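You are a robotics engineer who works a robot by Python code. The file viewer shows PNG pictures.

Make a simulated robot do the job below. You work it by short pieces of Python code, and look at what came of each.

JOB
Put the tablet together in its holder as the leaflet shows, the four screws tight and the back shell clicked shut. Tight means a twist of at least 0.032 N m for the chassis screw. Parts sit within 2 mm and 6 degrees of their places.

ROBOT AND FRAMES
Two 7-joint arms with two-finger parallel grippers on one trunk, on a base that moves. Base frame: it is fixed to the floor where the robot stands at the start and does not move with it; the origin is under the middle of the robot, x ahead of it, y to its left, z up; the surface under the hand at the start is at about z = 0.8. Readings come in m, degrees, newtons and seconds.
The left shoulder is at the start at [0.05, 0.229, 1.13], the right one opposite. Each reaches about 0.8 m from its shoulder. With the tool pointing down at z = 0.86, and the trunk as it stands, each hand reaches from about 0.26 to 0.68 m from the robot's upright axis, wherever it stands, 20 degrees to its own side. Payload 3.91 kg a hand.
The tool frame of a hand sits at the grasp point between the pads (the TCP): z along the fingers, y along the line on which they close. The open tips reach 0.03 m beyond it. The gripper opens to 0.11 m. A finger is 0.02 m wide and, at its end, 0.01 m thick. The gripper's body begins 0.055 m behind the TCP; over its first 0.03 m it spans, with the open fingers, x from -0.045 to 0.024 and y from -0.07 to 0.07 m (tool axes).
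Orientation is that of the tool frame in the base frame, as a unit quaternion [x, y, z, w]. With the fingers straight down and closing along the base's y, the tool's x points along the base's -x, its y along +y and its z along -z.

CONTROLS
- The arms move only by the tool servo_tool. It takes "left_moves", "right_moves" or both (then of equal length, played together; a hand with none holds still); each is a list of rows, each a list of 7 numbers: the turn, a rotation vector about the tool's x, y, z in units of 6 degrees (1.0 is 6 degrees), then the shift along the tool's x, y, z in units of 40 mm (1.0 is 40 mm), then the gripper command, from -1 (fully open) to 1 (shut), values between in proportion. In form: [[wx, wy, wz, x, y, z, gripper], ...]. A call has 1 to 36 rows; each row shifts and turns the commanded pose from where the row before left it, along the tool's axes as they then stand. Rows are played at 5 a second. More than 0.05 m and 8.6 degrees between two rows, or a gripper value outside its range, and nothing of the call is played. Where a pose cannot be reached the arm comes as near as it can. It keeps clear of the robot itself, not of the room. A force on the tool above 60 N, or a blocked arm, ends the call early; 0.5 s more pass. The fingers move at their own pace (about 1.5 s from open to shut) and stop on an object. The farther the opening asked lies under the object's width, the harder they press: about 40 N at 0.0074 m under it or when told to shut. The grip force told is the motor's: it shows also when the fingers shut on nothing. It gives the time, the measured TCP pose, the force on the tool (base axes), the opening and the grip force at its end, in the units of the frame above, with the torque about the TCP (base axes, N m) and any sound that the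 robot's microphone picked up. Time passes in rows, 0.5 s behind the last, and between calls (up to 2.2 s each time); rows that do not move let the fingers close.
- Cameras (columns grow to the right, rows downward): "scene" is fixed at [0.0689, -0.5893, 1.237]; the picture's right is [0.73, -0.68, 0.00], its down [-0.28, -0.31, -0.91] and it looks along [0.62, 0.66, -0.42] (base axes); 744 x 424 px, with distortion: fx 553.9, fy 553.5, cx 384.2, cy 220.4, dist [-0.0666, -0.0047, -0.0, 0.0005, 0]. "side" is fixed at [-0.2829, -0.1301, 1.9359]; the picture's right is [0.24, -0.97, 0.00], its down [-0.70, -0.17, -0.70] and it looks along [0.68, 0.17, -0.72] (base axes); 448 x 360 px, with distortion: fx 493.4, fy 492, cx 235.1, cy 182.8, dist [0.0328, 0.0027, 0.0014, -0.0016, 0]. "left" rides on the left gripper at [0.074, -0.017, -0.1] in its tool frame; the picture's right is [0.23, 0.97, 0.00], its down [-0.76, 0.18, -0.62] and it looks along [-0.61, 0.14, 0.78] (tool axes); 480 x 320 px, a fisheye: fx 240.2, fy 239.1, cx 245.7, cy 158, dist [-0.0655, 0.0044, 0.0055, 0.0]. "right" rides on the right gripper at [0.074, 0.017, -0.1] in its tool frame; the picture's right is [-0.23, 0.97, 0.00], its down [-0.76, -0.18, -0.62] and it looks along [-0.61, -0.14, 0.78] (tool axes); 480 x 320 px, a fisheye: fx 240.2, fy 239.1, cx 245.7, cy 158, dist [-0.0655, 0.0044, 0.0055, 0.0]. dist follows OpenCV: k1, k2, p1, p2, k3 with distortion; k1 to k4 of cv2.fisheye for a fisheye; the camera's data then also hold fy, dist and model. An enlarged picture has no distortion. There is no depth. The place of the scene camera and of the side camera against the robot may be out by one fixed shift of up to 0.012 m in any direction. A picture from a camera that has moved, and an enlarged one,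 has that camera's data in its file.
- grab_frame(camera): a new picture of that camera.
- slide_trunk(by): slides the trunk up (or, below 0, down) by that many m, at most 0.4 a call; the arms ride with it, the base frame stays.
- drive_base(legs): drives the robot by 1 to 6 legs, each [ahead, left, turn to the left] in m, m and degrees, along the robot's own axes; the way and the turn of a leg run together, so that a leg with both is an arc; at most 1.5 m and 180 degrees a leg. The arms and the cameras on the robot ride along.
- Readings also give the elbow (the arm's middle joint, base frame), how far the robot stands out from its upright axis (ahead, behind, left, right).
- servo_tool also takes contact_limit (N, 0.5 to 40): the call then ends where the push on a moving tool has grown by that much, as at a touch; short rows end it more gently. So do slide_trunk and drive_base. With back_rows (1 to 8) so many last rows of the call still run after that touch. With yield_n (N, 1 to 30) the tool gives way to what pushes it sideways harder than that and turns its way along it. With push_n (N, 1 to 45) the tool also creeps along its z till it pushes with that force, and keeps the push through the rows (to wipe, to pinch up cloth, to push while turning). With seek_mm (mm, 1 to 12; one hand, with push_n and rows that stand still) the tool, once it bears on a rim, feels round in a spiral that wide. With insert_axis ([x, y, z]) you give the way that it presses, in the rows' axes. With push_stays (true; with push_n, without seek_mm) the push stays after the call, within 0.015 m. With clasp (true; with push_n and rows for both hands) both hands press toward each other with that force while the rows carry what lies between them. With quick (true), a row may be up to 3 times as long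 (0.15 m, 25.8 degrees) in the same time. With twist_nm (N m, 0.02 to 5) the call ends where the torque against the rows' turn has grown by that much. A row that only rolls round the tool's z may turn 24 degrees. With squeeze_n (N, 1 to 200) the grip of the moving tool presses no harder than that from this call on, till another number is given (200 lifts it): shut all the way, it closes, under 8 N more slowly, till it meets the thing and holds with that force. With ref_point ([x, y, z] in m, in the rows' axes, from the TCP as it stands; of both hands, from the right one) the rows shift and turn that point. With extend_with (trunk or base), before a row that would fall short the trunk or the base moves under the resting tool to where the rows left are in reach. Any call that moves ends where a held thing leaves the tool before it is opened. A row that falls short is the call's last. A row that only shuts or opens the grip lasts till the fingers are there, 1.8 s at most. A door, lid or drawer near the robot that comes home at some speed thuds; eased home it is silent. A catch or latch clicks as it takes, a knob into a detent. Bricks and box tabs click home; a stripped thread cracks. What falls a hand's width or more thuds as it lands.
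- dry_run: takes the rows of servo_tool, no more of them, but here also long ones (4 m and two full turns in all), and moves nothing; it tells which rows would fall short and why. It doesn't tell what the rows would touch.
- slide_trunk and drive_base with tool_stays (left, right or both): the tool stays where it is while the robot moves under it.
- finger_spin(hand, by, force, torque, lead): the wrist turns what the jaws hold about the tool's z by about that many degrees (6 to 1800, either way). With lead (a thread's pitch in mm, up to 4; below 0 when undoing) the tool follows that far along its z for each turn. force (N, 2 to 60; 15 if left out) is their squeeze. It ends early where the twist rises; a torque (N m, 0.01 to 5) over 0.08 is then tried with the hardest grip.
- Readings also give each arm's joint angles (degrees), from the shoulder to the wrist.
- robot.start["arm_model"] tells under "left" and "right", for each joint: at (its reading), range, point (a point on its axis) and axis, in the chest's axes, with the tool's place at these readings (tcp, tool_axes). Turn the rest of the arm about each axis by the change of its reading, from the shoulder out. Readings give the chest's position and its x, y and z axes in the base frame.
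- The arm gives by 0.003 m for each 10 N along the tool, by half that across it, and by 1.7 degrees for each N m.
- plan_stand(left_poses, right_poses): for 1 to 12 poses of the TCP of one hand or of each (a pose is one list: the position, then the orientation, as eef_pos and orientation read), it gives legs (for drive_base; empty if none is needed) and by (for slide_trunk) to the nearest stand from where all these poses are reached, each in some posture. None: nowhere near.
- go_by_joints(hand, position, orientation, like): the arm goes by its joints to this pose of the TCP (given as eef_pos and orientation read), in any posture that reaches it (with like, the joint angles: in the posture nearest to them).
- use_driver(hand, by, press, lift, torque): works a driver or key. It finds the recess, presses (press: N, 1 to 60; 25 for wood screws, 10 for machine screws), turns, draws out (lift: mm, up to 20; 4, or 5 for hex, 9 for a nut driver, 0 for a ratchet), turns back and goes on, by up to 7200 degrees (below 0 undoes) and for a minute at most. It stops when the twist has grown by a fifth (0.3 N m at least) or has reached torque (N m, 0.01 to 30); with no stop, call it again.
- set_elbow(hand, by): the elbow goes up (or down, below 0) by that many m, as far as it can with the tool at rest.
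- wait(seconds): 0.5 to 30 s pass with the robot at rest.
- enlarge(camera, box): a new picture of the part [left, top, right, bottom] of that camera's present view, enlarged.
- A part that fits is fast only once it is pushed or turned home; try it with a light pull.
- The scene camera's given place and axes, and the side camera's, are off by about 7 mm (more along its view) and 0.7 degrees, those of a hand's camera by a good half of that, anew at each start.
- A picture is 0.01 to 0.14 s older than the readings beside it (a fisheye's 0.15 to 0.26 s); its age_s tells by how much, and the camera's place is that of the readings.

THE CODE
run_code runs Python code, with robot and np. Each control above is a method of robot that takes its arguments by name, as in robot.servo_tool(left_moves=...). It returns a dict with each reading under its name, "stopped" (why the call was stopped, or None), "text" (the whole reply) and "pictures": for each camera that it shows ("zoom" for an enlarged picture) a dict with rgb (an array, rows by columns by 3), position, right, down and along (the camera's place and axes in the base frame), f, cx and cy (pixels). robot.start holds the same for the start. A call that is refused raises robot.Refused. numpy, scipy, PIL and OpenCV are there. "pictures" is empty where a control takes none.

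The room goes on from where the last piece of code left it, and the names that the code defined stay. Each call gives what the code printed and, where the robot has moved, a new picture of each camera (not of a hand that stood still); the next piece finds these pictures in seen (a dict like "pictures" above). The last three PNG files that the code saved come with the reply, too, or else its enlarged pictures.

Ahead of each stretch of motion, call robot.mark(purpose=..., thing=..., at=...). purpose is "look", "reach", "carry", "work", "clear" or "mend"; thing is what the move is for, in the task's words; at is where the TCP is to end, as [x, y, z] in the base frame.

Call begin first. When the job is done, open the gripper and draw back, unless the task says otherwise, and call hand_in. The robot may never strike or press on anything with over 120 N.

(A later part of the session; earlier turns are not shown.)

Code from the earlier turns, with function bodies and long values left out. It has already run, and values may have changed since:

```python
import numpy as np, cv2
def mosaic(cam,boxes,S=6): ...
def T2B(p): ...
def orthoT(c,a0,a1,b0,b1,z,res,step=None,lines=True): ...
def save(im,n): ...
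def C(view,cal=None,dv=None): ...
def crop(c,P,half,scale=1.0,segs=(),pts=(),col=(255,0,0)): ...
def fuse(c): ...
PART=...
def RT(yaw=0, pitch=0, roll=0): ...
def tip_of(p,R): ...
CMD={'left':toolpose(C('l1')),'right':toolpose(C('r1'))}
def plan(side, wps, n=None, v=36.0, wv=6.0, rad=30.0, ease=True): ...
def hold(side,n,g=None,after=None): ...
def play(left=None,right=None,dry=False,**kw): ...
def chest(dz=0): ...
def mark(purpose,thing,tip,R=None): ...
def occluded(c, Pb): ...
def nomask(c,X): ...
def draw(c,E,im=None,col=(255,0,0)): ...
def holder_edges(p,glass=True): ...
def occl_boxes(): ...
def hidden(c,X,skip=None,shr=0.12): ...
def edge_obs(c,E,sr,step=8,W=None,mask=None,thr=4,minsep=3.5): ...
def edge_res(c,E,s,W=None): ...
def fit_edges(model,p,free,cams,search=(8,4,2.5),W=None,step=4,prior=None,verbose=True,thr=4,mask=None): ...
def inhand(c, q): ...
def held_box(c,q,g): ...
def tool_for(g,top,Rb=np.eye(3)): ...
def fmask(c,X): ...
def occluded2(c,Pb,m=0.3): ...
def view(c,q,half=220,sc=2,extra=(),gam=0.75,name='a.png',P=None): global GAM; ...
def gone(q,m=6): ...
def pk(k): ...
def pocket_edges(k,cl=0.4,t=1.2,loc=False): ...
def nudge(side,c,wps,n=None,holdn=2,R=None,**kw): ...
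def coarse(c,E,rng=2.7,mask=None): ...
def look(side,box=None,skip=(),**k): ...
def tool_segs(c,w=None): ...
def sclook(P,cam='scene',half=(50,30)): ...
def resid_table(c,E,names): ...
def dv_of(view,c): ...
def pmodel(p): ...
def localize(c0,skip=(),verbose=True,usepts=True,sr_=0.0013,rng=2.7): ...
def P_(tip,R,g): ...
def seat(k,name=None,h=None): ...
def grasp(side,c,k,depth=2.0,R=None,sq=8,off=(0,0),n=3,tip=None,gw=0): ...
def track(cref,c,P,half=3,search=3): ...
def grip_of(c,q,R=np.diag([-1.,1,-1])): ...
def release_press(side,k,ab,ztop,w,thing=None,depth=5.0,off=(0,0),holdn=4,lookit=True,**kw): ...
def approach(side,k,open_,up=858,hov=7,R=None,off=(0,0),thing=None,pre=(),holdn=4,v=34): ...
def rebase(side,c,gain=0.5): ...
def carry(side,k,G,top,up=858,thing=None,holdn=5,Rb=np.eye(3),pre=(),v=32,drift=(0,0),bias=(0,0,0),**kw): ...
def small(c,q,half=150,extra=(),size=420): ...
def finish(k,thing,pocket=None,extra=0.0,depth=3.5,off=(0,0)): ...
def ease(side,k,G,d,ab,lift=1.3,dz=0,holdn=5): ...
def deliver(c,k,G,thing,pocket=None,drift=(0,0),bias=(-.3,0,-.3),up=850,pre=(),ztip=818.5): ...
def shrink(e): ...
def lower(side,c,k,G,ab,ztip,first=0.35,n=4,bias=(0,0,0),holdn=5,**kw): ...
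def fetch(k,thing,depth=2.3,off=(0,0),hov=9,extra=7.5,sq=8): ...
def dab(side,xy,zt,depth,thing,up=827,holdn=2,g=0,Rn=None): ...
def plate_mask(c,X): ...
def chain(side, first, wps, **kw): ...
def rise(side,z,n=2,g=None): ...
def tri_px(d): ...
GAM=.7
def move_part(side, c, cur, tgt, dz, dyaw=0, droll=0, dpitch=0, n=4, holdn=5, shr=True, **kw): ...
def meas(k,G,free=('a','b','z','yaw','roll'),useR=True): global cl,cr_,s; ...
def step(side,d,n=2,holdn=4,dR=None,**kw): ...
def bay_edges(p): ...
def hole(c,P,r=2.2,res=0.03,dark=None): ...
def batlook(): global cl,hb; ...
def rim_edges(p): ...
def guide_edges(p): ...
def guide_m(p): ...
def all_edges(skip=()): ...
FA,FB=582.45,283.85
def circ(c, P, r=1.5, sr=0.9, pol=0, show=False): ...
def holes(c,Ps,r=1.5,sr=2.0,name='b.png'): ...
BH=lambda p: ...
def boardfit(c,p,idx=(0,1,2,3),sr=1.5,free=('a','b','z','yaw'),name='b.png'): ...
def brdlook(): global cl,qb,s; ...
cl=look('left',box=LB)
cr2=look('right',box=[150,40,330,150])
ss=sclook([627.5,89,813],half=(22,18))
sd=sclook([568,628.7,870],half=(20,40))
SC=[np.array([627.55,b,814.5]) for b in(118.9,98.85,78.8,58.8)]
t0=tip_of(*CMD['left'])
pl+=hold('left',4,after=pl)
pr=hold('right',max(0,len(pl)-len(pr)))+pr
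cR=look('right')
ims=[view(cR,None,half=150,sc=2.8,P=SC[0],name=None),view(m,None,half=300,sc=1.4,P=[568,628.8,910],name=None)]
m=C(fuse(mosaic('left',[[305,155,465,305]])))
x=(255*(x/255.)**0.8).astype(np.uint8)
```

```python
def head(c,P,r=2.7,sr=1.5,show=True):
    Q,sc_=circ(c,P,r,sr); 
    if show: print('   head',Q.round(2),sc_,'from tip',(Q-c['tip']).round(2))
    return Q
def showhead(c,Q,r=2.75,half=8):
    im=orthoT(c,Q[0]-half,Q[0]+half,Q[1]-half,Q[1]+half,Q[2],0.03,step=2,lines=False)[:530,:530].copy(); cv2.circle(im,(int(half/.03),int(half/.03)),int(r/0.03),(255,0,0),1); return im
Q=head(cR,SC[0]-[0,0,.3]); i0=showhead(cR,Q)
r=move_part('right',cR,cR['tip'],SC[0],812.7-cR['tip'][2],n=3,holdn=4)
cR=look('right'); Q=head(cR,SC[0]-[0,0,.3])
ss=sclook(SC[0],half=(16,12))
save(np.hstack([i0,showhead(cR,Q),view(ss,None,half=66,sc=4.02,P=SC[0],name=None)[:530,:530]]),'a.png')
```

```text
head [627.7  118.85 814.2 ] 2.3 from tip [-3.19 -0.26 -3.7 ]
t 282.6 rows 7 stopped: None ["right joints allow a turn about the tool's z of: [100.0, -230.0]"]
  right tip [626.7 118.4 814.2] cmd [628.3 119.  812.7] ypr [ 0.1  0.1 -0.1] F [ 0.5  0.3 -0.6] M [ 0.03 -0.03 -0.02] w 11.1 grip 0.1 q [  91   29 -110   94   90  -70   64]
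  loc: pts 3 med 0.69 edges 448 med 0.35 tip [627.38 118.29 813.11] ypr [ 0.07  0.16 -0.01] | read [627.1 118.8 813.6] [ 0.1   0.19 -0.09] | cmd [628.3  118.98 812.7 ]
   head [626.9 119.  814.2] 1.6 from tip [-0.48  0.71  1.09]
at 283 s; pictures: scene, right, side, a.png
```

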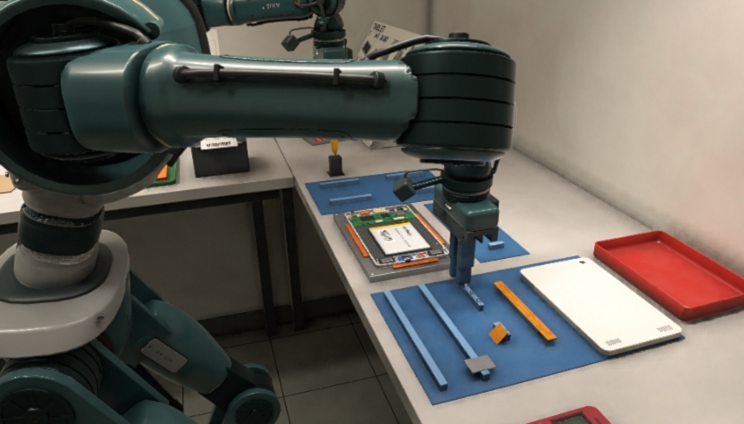

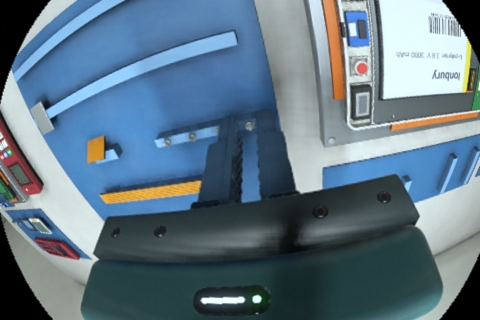

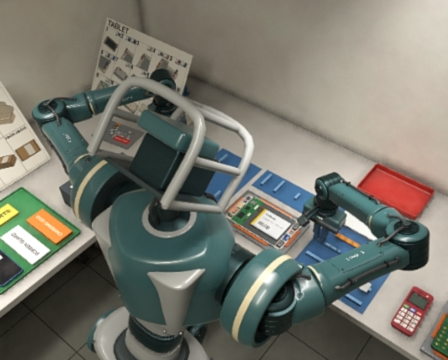

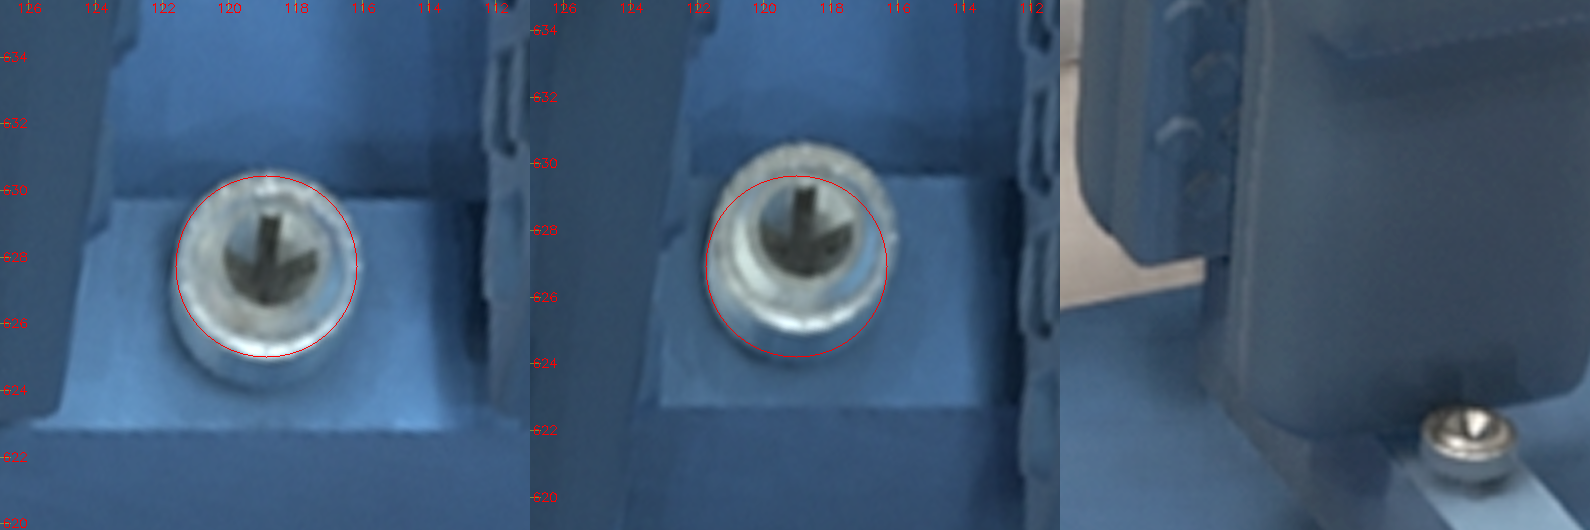

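```python
t0=tip_of(*CMD['right']); R=CMD['right'][1]; t=t0+[0.1,0.4,-0.8]
pr=[P_(t,R,11)]*3+[P_(t,R,0)]; pr+=hold('right',2,after=pr)
r=play(right=pr,squeeze_n=8)
cR=look('right'); cs0=cR
save(np.hstack([showhead(cR,SC[0]),view(cR,None,half=132,sc=2.01,P=SC[0],name=None)[:530,:530]]),'a.png')
```

```text
t 284.3 rows 6 stopped: None ["right joints allow a turn about the tool's z of: [100.0, -230.0]"]
  right tip [629.1 118.3 812. ] cmd [628.4 119.4 811.9] ypr [ 0.1  0.1 -0. ] F [-0.8 -0.2  0.2] M [0. 0. 0.] w 5.1 grip 9.5 q [  91   29 -110   94   90  -70   64]
  loc: pts 3 med 0.68 edges 441 med 0.34 tip [627.43 118.51 812.49] ypr [0.08 0.16 0.06] | read [628.4 118.2 811.7] [ 0.14  0.19 -0.02] | cmd [628.4  119.38 811.9 ]
at 284 s; pictures: scene, right, side, a.png
```

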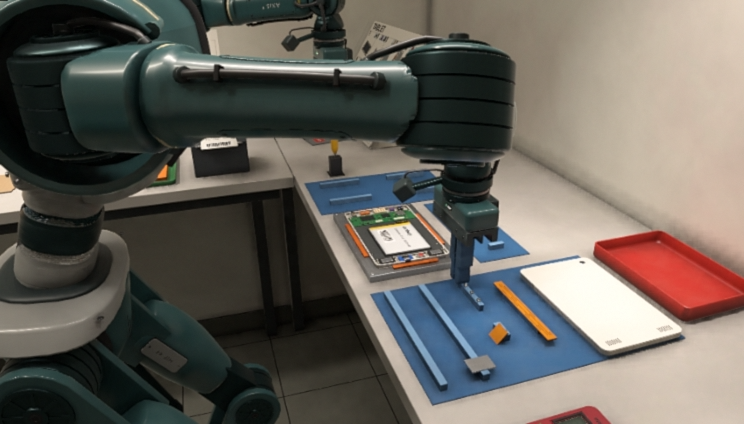

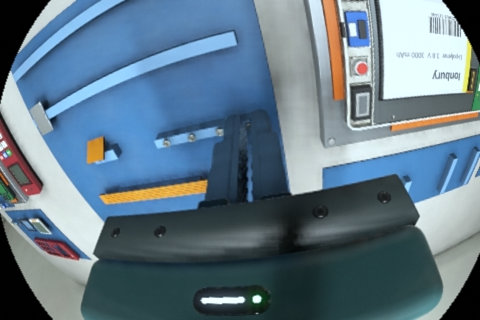

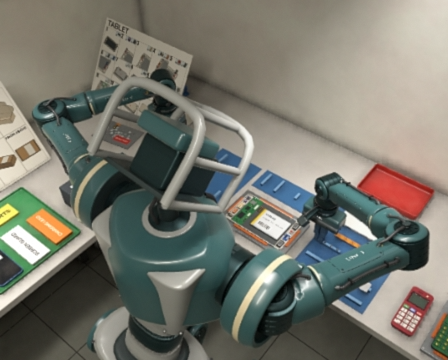

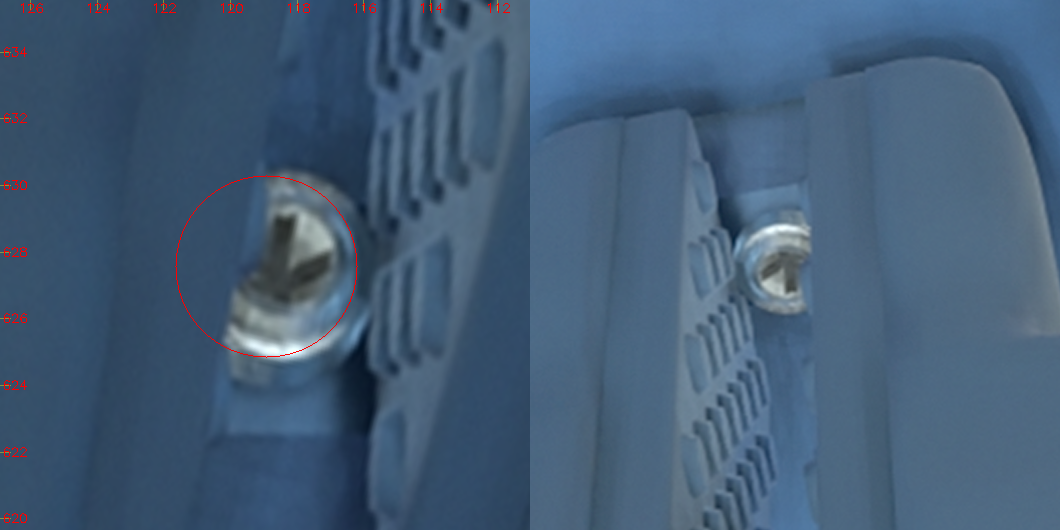

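```python
HOLE={'FL':np.array([FA+54.5,FB+58,818.6]),'NL':np.array([FA-54.5,FB+58,818.6]),'FR':np.array([FA+54.5,FB-62,817.3]),'NR':np.array([FA-54.5,FB-62,817.3])}
h=HOLE['FL']; t0=tip_of(*CMD['right']); R=RT(0)
mark('carry','screw',h+[0,0,3],R)
pr=chain('right',rise('right',823,n=3),[([t0[0],t0[1]+8,848],None,None),([h[0],h[1],848],R,None),(h+[0,0,14],R,None)],v=32); pr+=hold('right',5,after=pr)
r=play(right=pr)
cR=look('right')
ss=sclook(h+[0,0,5],half=(16,12))
save(np.hstack([showhead(cR,h),view(cR,None,half=100,sc=2.66,P=h+[0,0,8],name=None)[:530,:530],view(ss,None,half=66,sc=4.02,P=h+[0,0,8],name=None)[:530,:530]]),'a.png')
```

```text
t 288.2 rows 19 stopped: None ["right joints allow a turn about the tool's z of: [100.0, -240.0]"]
  right tip [634.9 341.3 833.7] cmd [637.  341.9 832.6] ypr [ 0.1  0.1 -0. ] F [-0.2 -0.3  1. ] M [ 0.03  0.01 -0.01] w 5.2 grip 10.2 q [  88  -10 -105   60   95  -77   69]
  loc: pts 2 med 1.10 edges 275 med 0.29 tip [633.87 341.86 833.49] ypr [ 0.13  0.09 -0.06] | read [634.1 341.5 833.9] [ 0.13  0.11 -0.02] | cmd [636.95 341.85 832.6 ]
at 288 s; pictures: scene, right, side, a.png
```

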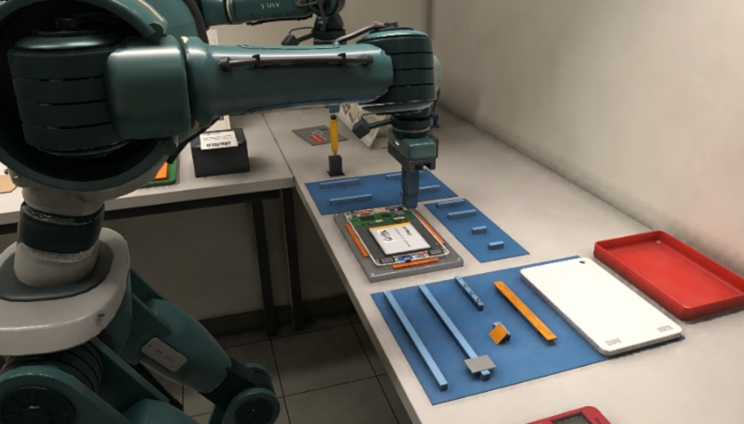

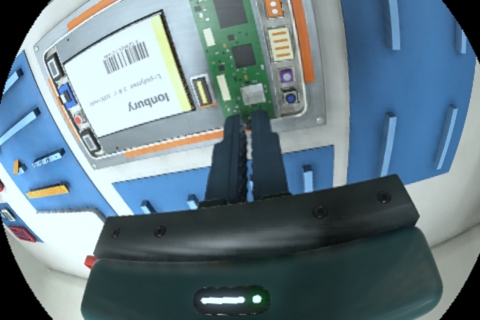

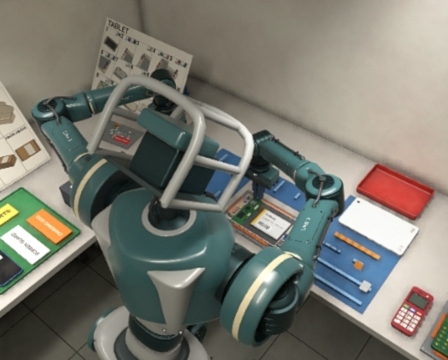

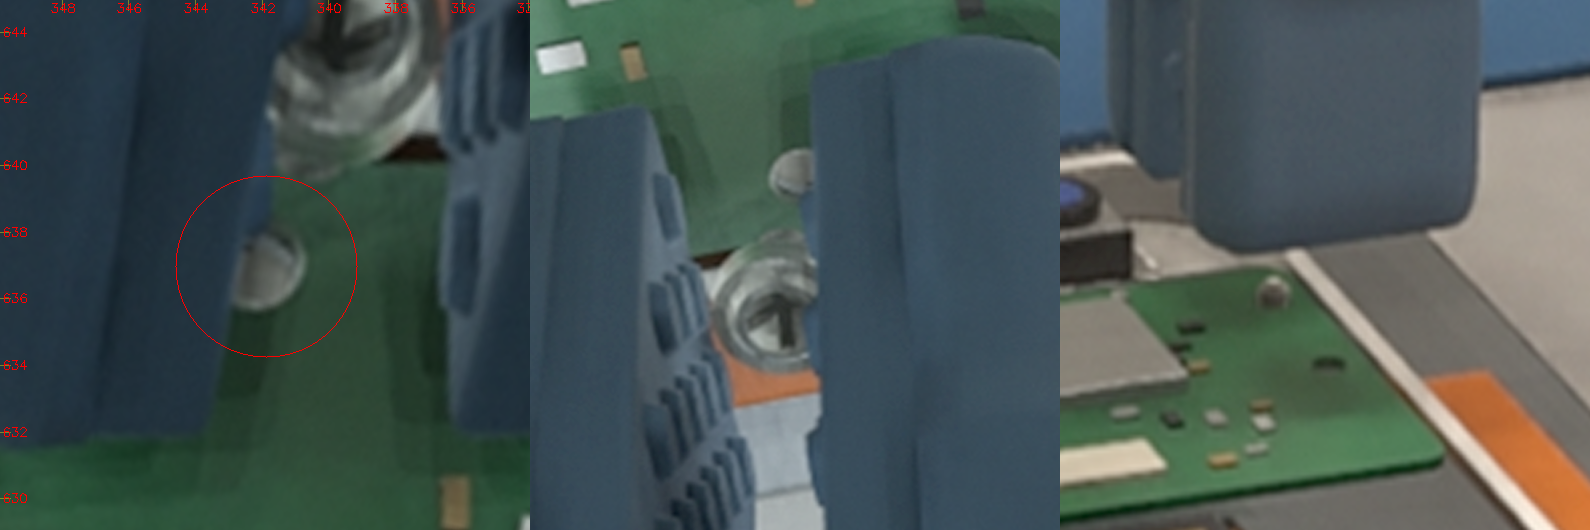

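```python
rebase('right',cR,0.5); R=RT(80)
pr=plan('right',[(h+[-.5,0,10],RT(50),None),(h+[-.5,0,7.5],R,None)],wv=8,rad=3); pr+=hold('right',5,after=pr)
r=play(right=pr)
cR=look('right',box=[116,0,428,156])
ss=sclook(h+[0,0,5],half=(16,12))
def scr3(c,h,ss,zc=4):
    save(np.hstack([showhead(c,h,r=1.5),view(c,None,half=100,sc=2.66,P=h+[0,0,zc],name=None)[:530,:530],view(ss,None,half=53,sc=5.02,P=h+[0,0,zc],name=None,gam=0.6)[:530,:530]]),'a.png')
scr3(cR,h,ss)
```

```text
t 291.9 rows 18 stopped: None ["right joints allow a turn about the tool's z of: [180.0, -160.0]"]
  right tip [639.7 341.1 826. ] cmd [636.4 341.9 826.1] ypr [79.8  0.   0.2] F [0.  0.2 0.7] M [-0.01  0.03  0.01] w 5.2 grip 10.1 q [  86  -10 -104   58   94  -77  -12]
  loc: pts 1 med 2.87 edges 363 med 0.41 tip [638.99 340.91 826.67] ypr [79.95  0.16  0.07] | read [639.2 340.9 825.4] [79.9   0.11  0.13] | cmd [636.45 341.85 826.1 ]
at 292 s; pictures: scene, right, side, a.png
```

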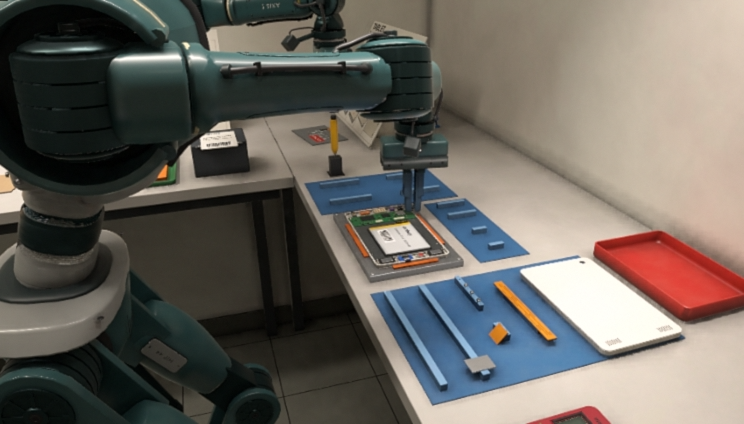

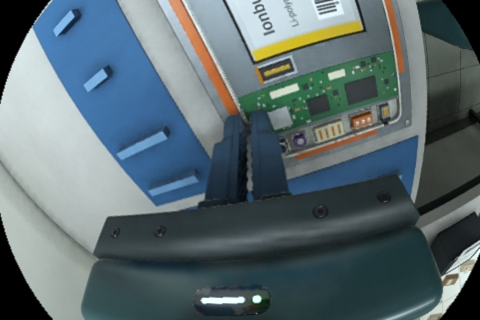

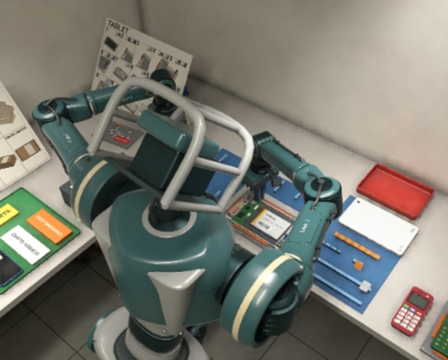

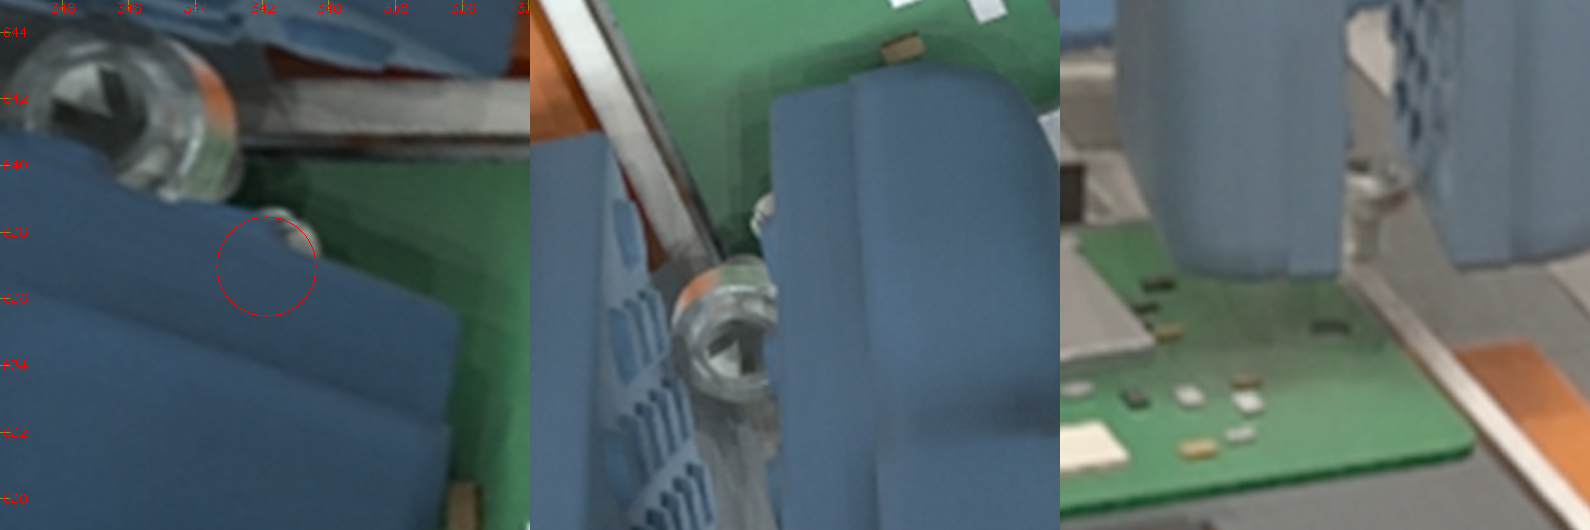

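```python
def screwpos(c,ss,h,L=4.0):
    # shank drawn from the hand's pose, on the scene picture
    t=c['tip']; E=np.array([[t+[0,0,-.2],t+[0,0,-.2-L],[0,0,1],[0,0,1]]],float)
    im,cr=crop(ss,T2B(h+[0,0,3]),53,5.02,[(T2B(t+[0,0,-.2]),T2B(t+[0,0,-.2-L])),(T2B(h+[-1.5,0,0]),T2B(h+[1.5,0,0])),(T2B(h+[0,-1.5,0]),T2B(h+[0,1.5,0]))])
    im0,_=crop(ss,T2B(h+[0,0,3]),53,5.02)
    return cv2.addWeighted(im,.4,im0,.6,0)[:530,:530]
def scrlook(h):
    global cR,ss,GAM
    cR=look('right',box=[116,0,428,156]); ss=sclook(h+[0,0,5],half=(16,12)); print('  screw off hole by',(cR['tip']-h).round(2)); 
    a=showhead(cR,h,r=1.5); b=view(cR,None,half=100,sc=2.66,P=h+[0,0,3],name=None)[:530,:530]; GAM=0.6
    save(np.hstack([a,b,screwpos(cR,ss,h)]),'a.png')
r=step('right',[-1.15,0.5,-1.9],n=2,holdn=4)
scrlook(h)
```

```text
t 293.2 rows 6 stopped: None ["right joints allow a turn about the tool's z of: [180.0, -160.0]"]
  right tip [638.5 341.5 823.2] cmd [635.3 342.4 824.2] ypr [79.8  0.   0.2] F [ 0.7  0.6 -0.3] M [ 0.01 -0.04 -0.02] w 5.2 grip 9.7 q [  86  -10 -104   58   94  -77  -12]
  loc: pts 1 med 2.82 edges 357 med 0.40 tip [637.91 341.31 824.31] ypr [79.92  0.12  0.05] | read [638.2 341.6 823. ] [79.82  0.04  0.1 ] | cmd [635.3  342.35 824.2 ]
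  screw off hole by [ 0.96 -0.54  5.71]
at 293 s; pictures: scene, side, a.png
```

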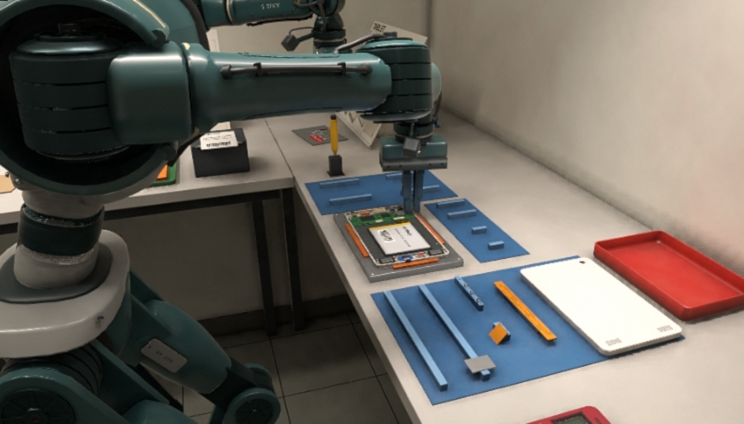

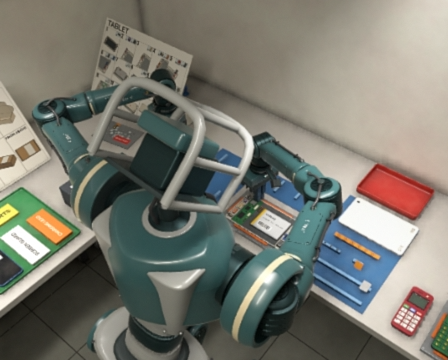

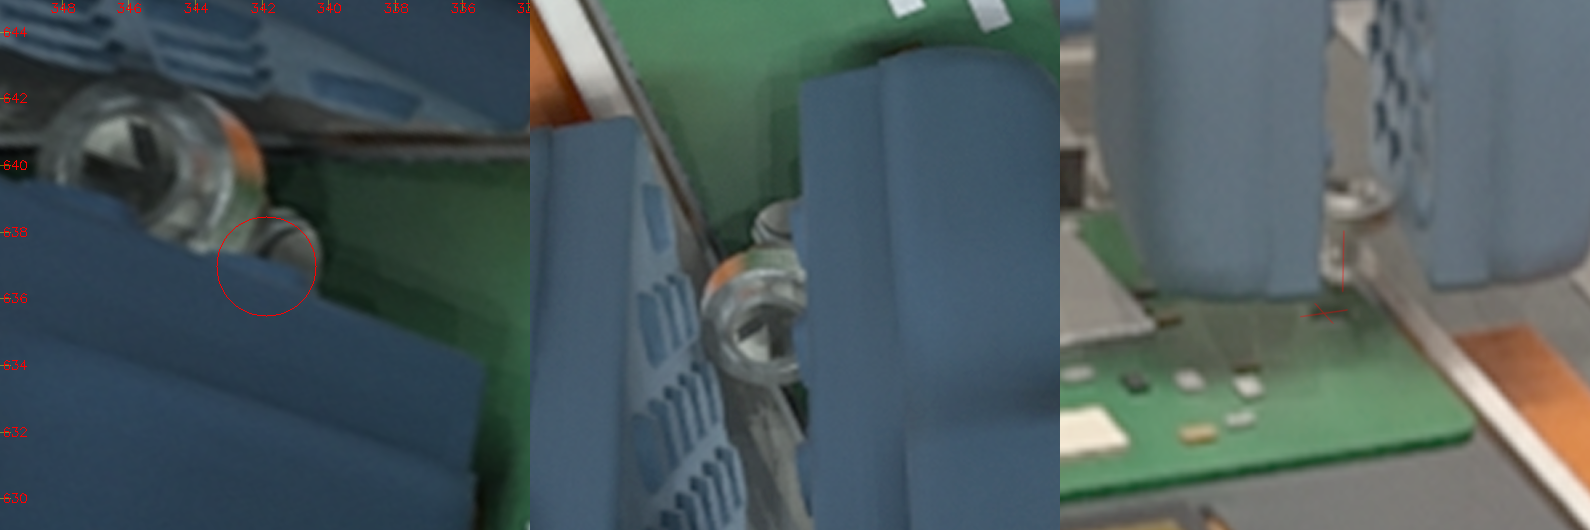

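```python
t0=tip_of(*CMD['right']); R=CMD['right'][1]
pr=[P_(t0+[-.6,.35,-.3],R,0),P_(t0+[-.65,.4,-.9],R,0),P_(t0+[-.65,.4,-1.7],R,0)]; pr+=hold('right',4,after=pr)
r=play(right=pr)
scrlook(h)
```

```text
t 294.7 rows 7 stopped: None ["right joints allow a turn about the tool's z of: [180.0, -160.0]"]
  right tip [637.3 341.8 822.7] cmd [634.7 342.8 822.5] ypr [79.8  0.   0.2] F [-0.1 -0.4  0. ] M [ 0.02 -0.   -0.01] w 5.2 grip 10.0 q [  86  -10 -104   58   94  -77  -12]
  loc: pts 1 med 2.71 edges 356 med 0.41 tip [637.49 342.5  823.51] ypr [79.91  0.14  0.04] | read [637.  342.1 822.6] [79.82  0.08  0.1 ] | cmd [634.65 342.75 822.5 ]
  screw off hole by [0.54 0.65 4.91]
at 295 s; pictures: scene, side, a.png
```

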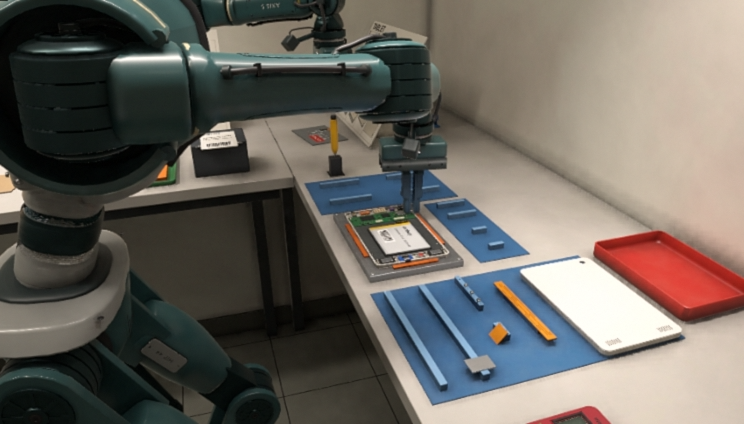

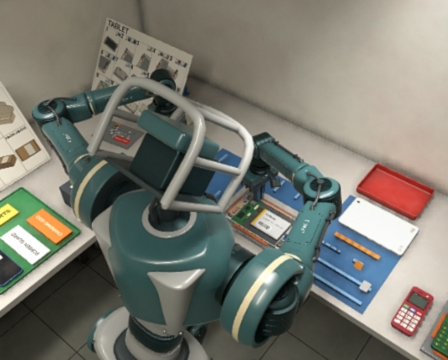

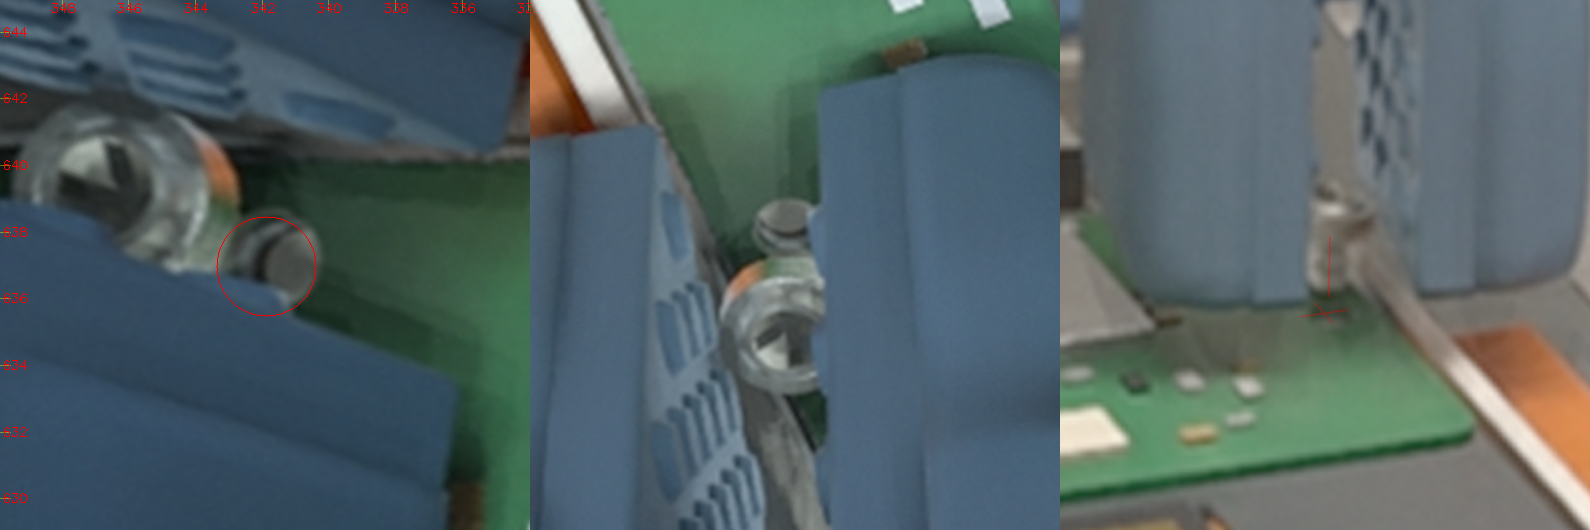

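```python
t0=tip_of(*CMD['right']); R=CMD['right'][1]
pr=[P_(t0+[-.1,-.55,-.3],R,0),P_(t0+[-.1,-.55,-1.0],R,0)]; pr+=hold('right',4,after=pr)
r=play(right=pr)
scrlook(h)
```

```text
t 296.0 rows 6 stopped: None ["right joints allow a turn about the tool's z of: [180.0, -160.0]"]
  right tip [638.4 341.2 820.8] cmd [634.6 342.2 821.5] ypr [79.8  0.   0.2] F [-0.3  0.1  0.5] M [-0.05 -0.02  0.  ] w 5.2 grip 9.7 q [  86  -10 -104   59   94  -77  -12]
  loc: pts 1 med 2.87 edges 348 med 0.41 tip [636.96 341.13 822.15] ypr [79.91  0.09  0.06] | read [637.7 341.7 821.1] [79.8 -0.   0.1] | cmd [634.55 342.2  821.5 ]
  screw off hole by [ 0.01 -0.72  3.55]
at 296 s; pictures: scene, side, a.png
```

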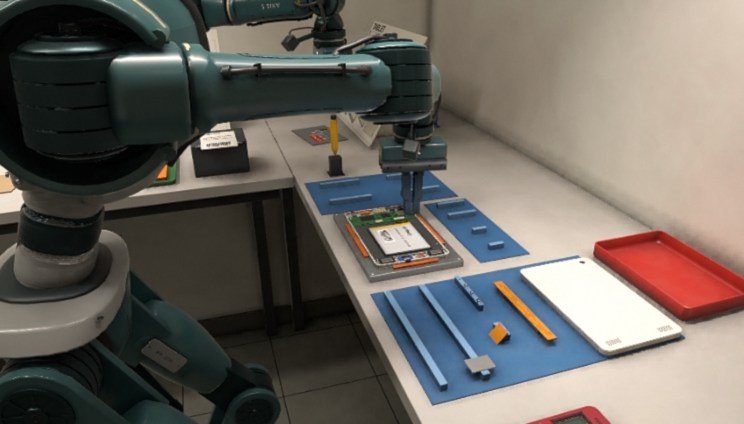

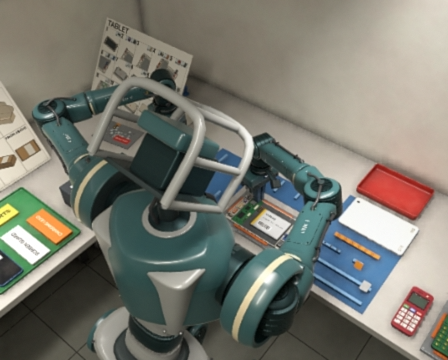

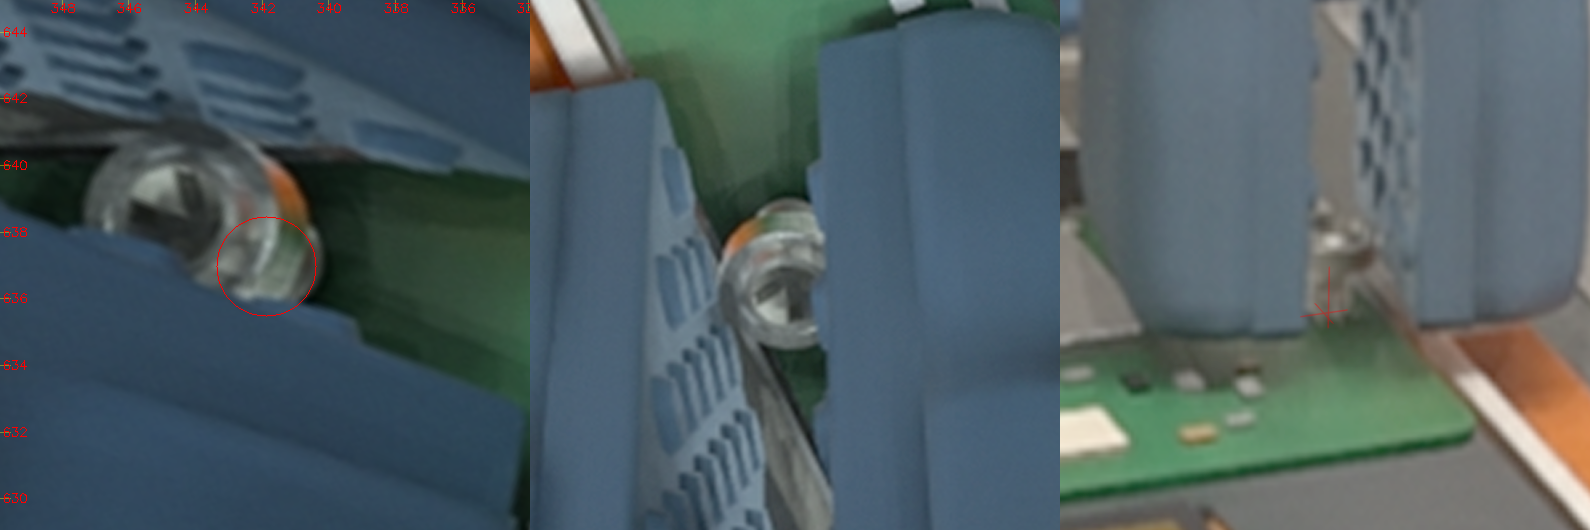

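```python
t0=tip_of(*CMD['right']); R=CMD['right'][1]
pr=[P_(t0+[0.05,.15,-.6],R,0),P_(t0+[0.05,.15,-1.3],R,0)]; pr+=hold('right',4,after=pr)
r=play(right=pr)
scrlook(h)
```

```text
t 297.3 rows 6 stopped: None ["right joints allow a turn about the tool's z of: [180.0, -160.0]"]
  right tip [636.8 341.1 820.2] cmd [634.6 342.4 820.2] ypr [79.8  0.   0.2] F [-0.3 -0.1 -0.5] M [ 0.01  0.   -0.03] w 5.2 grip 9.7 q [  86  -10 -104   58   94  -76  -12]
  loc: pts 1 med 3.02 edges 341 med 0.38 tip [636.94 341.17 821.13] ypr [79.93  0.11  0.06] | read [637.  341.3 820.1] [79.84  0.03  0.11] | cmd [634.6  342.35 820.2 ]
  screw off hole by [-0.01 -0.68  2.53]
at 297 s; pictures: scene, side, a.png
```

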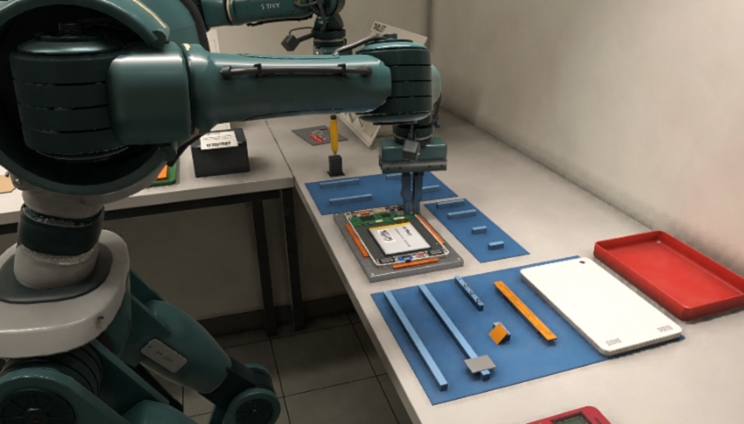

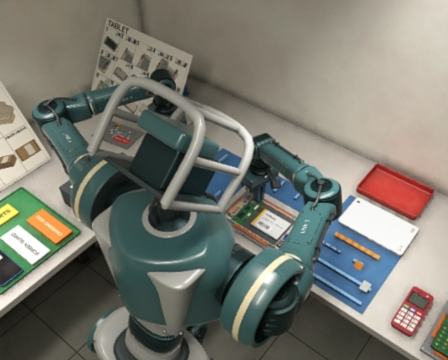

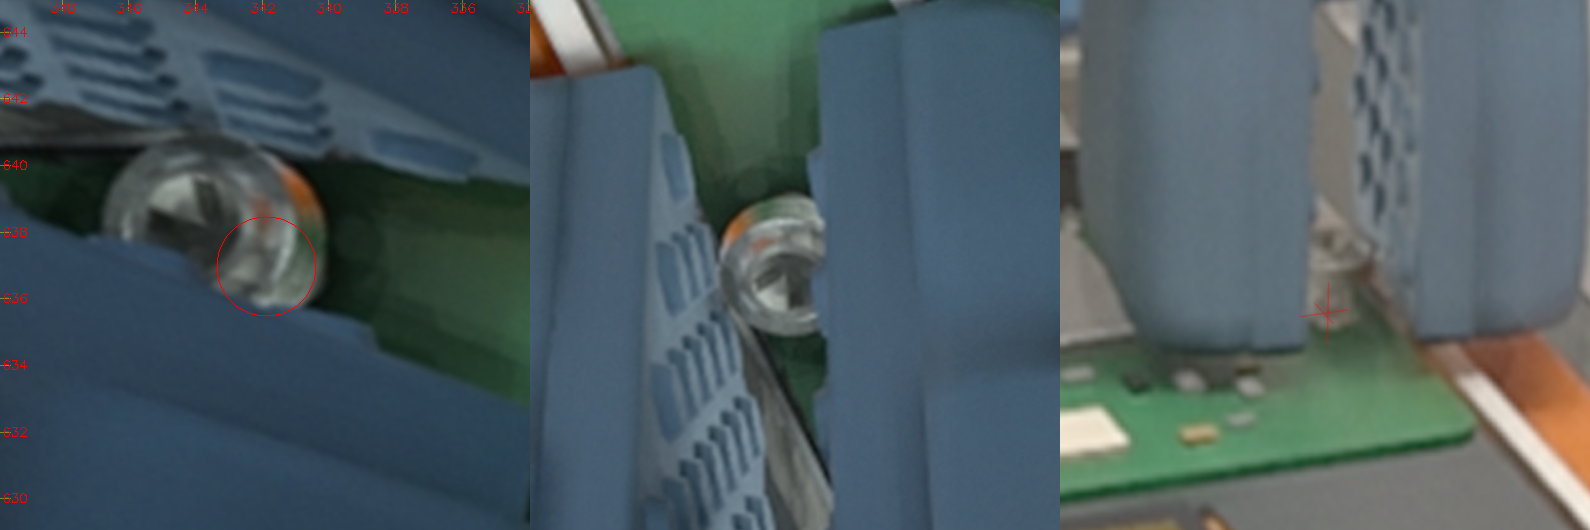

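```python
t0=tip_of(*CMD['right']); R=CMD['right'][1]
pr=[P_(t0+[0.05,.2,-.7],R,0),P_(t0+[0.05,.2,-1.5],R,0)]; pr+=hold('right',4,after=pr)
r=play(right=pr)
scrlook(h)
```

```text
t 298.6 rows 6 stopped: None ["right joints allow a turn about the tool's z of: [180.0, -160.0]"]
  right tip [636.4 341.2 819.6] cmd [634.7 342.6 818.7] ypr [79.8  0.   0.2] F [ 0.6 -0.7  3.1] M [0.   0.01 0.02] w 5.2 grip 9.9 q [  86  -10 -104   58   94  -76  -12]
  loc: pts 1 med 1.85 edges 337 med 0.43 tip [636.96 341.32 820.14] ypr [79.89  0.12  0.1 ] | read [636.7 341.4 819.5] [79.86  0.05  0.1 ] | cmd [634.65 342.55 818.7 ]
  screw off hole by [ 0.01 -0.53  1.54]
at 299 s; pictures: scene, side, a.png
```

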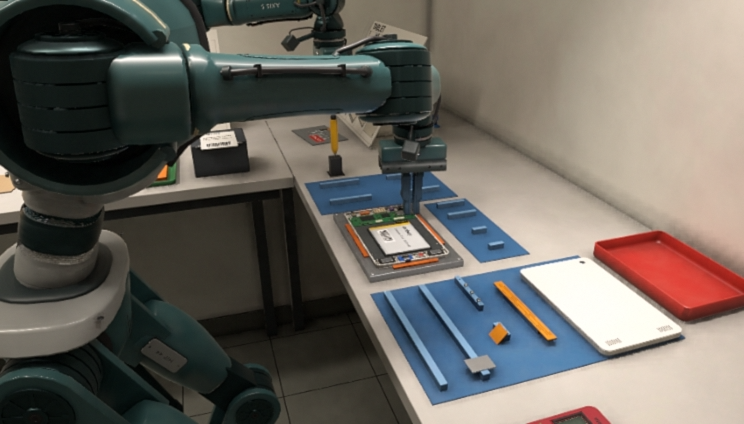

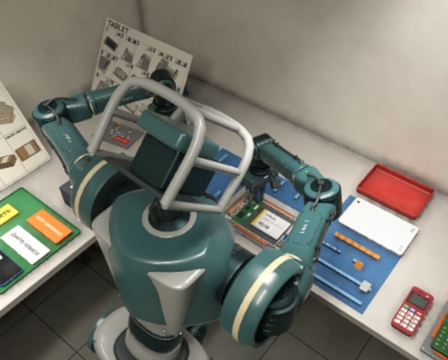

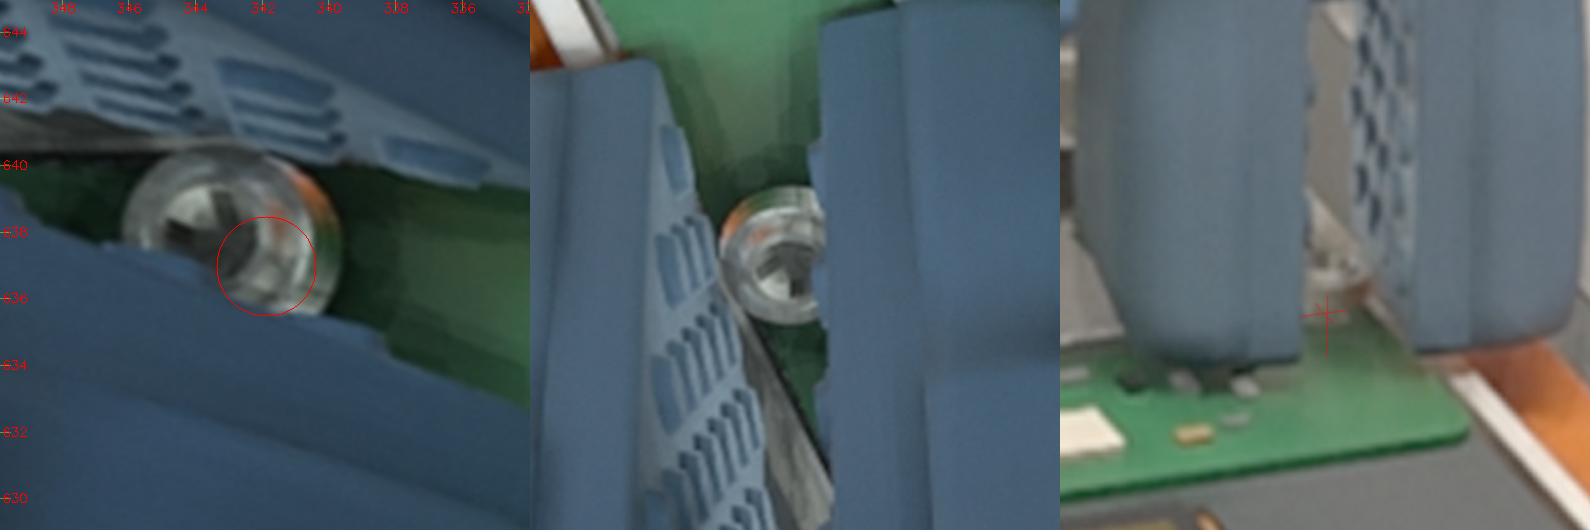

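```python
t0=tip_of(*CMD['right']); R=CMD['right'][1]
mark('clear','screw',h+[0,0,10],R)
pr=[P_(t0+[0,0,.5],R,0),P_(t0+[0,0,.8],R,10),P_(t0+[0,0,1.3],R,10),P_(t0+[0,0,4],R,11),P_(t0+[0,0,9],R,11)]; pr+=hold('right',3,after=pr)
r=play(right=pr)
scrlook(h)
Q=head(cR,h+[0,0,3.5])
```

```text
t 300.3 rows 8 stopped: None ["right joints allow a turn about the tool's z of: [180.0, -160.0]"]
  right tip [636.1 341.1 827.9] cmd [634.7 342.6 827.7] ypr [79.8  0.   0.2] F [-0.1  0.6  0.6] M [-0.01  0.   -0.04] w 10.2 grip 0.0 q [  87  -10 -104   59   94  -77  -11]
  loc: pts 1 med 2.96 edges 363 med 0.35 tip [636.25 342.51 828.6 ] ypr [79.93  0.11  0.03] | read [636.4 341.8 828. ] [79.87  0.05  0.09] | cmd [634.65 342.55 827.7 ]
  screw off hole by [-0.7   0.66 10.  ]
   head [637.1 341.4 822.1] 1.4 from tip [ 0.85 -1.11 -6.5 ]
at 300 s; pictures: scene, right, side, a.png
```

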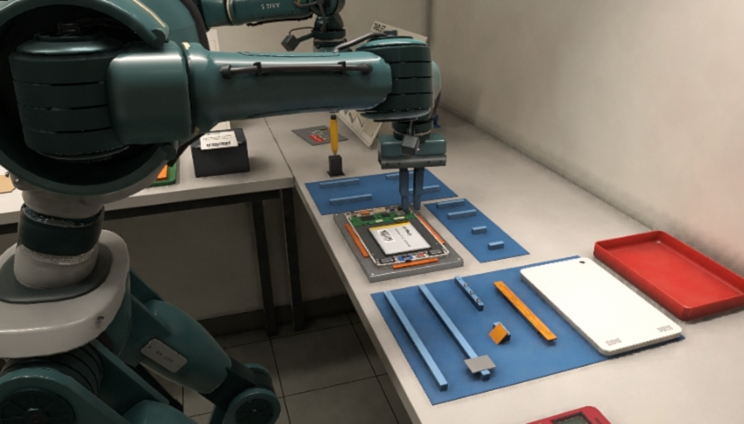

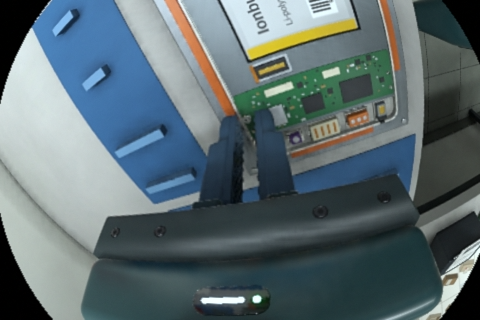

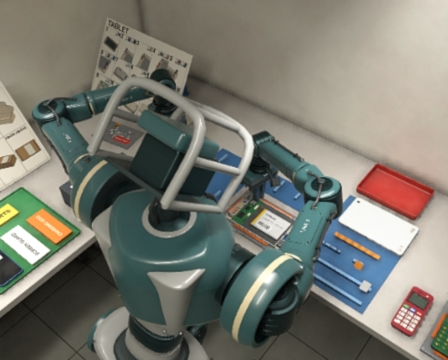

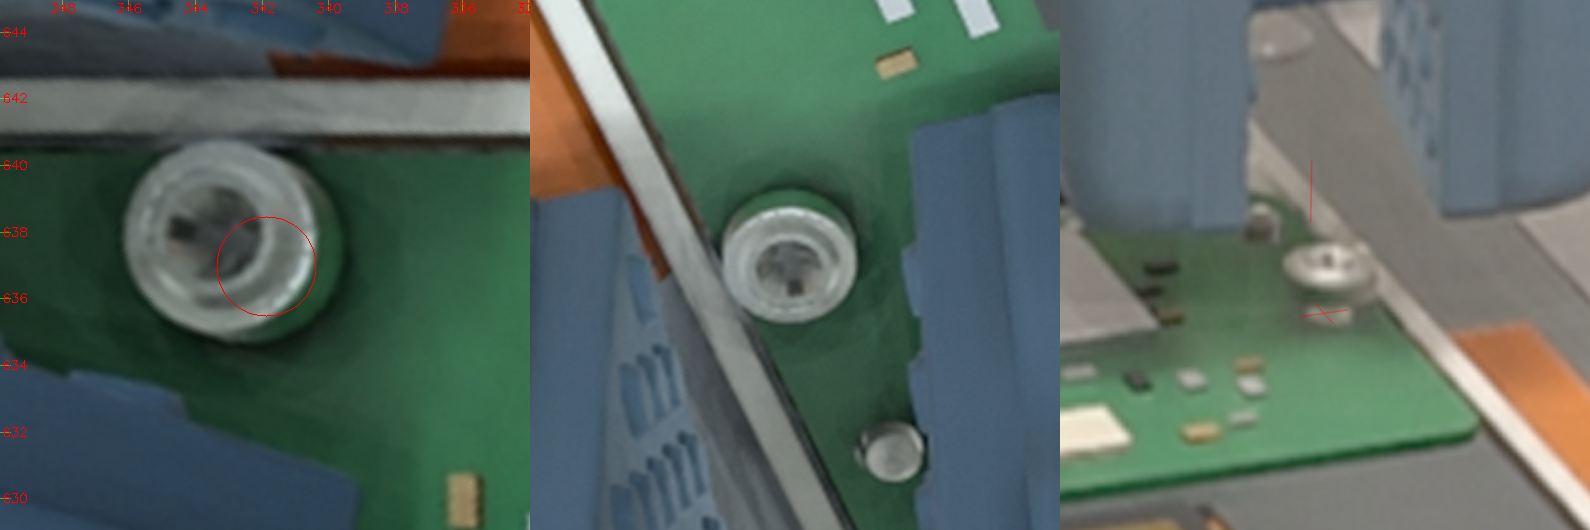

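```python
RS=RT(80); RBOX=[116,0,428,156]
def scr_fetch(i):
    global cR
    P=SC[i]; t0=tip_of(*CMD['right']); mark('reach','screw',P-[0,0,2.1],RS)
    pr=chain('right',rise('right',max(t0[2]+5,834),n=1),[([t0[0],t0[1]-10,848],None,11),([P[0],P[1],848],RS,11),(P+[0,0,6.5],RS,11)],v=34); pr+=hold('right',4,after=pr)
    r=play(right=pr); cR=look('right',box=RBOX)
    r=move_part('right',cR,cR['tip'],P,813.0-cR['tip'][2],n=3,holdn=4); cR=look('right',box=RBOX)
    Q=head(cR,P); save(np.hstack([showhead(cR,P),view(cR,None,half=132,sc=2.01,P=P,name=None)[:530,:530]]),'a.png')
scr_fetch(1)
```

```text
t 303.6 rows 16 stopped: None ["right joints allow a turn about the tool's z of: [190.0, -150.0]"]
  right tip [627.1  97.7 819.8] cmd [627.6  98.9 821. ] ypr [79.8  0.   0.2] F [-0.4 -0.4 -0.6] M [-0.01  0.03 -0.04] w 10.2 grip 0.0 q [  91   33 -107   96   89  -73  -17]
  loc: pts 5 med 0.19 edges 295 med 0.19 tip [626.4   96.82 820.04] ypr [79.88  0.1  -0.04] | read [626.6  96.7 819.7] [79.84  0.    0.09] | cmd [627.55  98.85 821.  ]
t 305.1 rows 7 stopped: None ["right joints allow a turn about the tool's z of: [190.0, -150.0]"]
  right tip [628.6  99.5 813.6] cmd [627.1  98.1 813. ] ypr [79.8  0.   0.2] F [-0.2 -0.8 -0.4] M [0.01 0.   0.02] w 10.2 grip 0.0 q [  90   32 -107   95   88  -73  -18]
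  loc: pts 5 med 0.22 edges 289 med 0.17 tip [628.87  98.47 813.17] ypr [79.87  0.12 -0.04] | read [628.8  98.7 813.3] [79.86  0.03  0.08] | cmd [627.09  98.1  813.  ]
   head [627.2  97.9 814.5] 2.9 from tip [-1.67 -0.57  1.33]
at 305 s; pictures: scene, right, side, a.png
```

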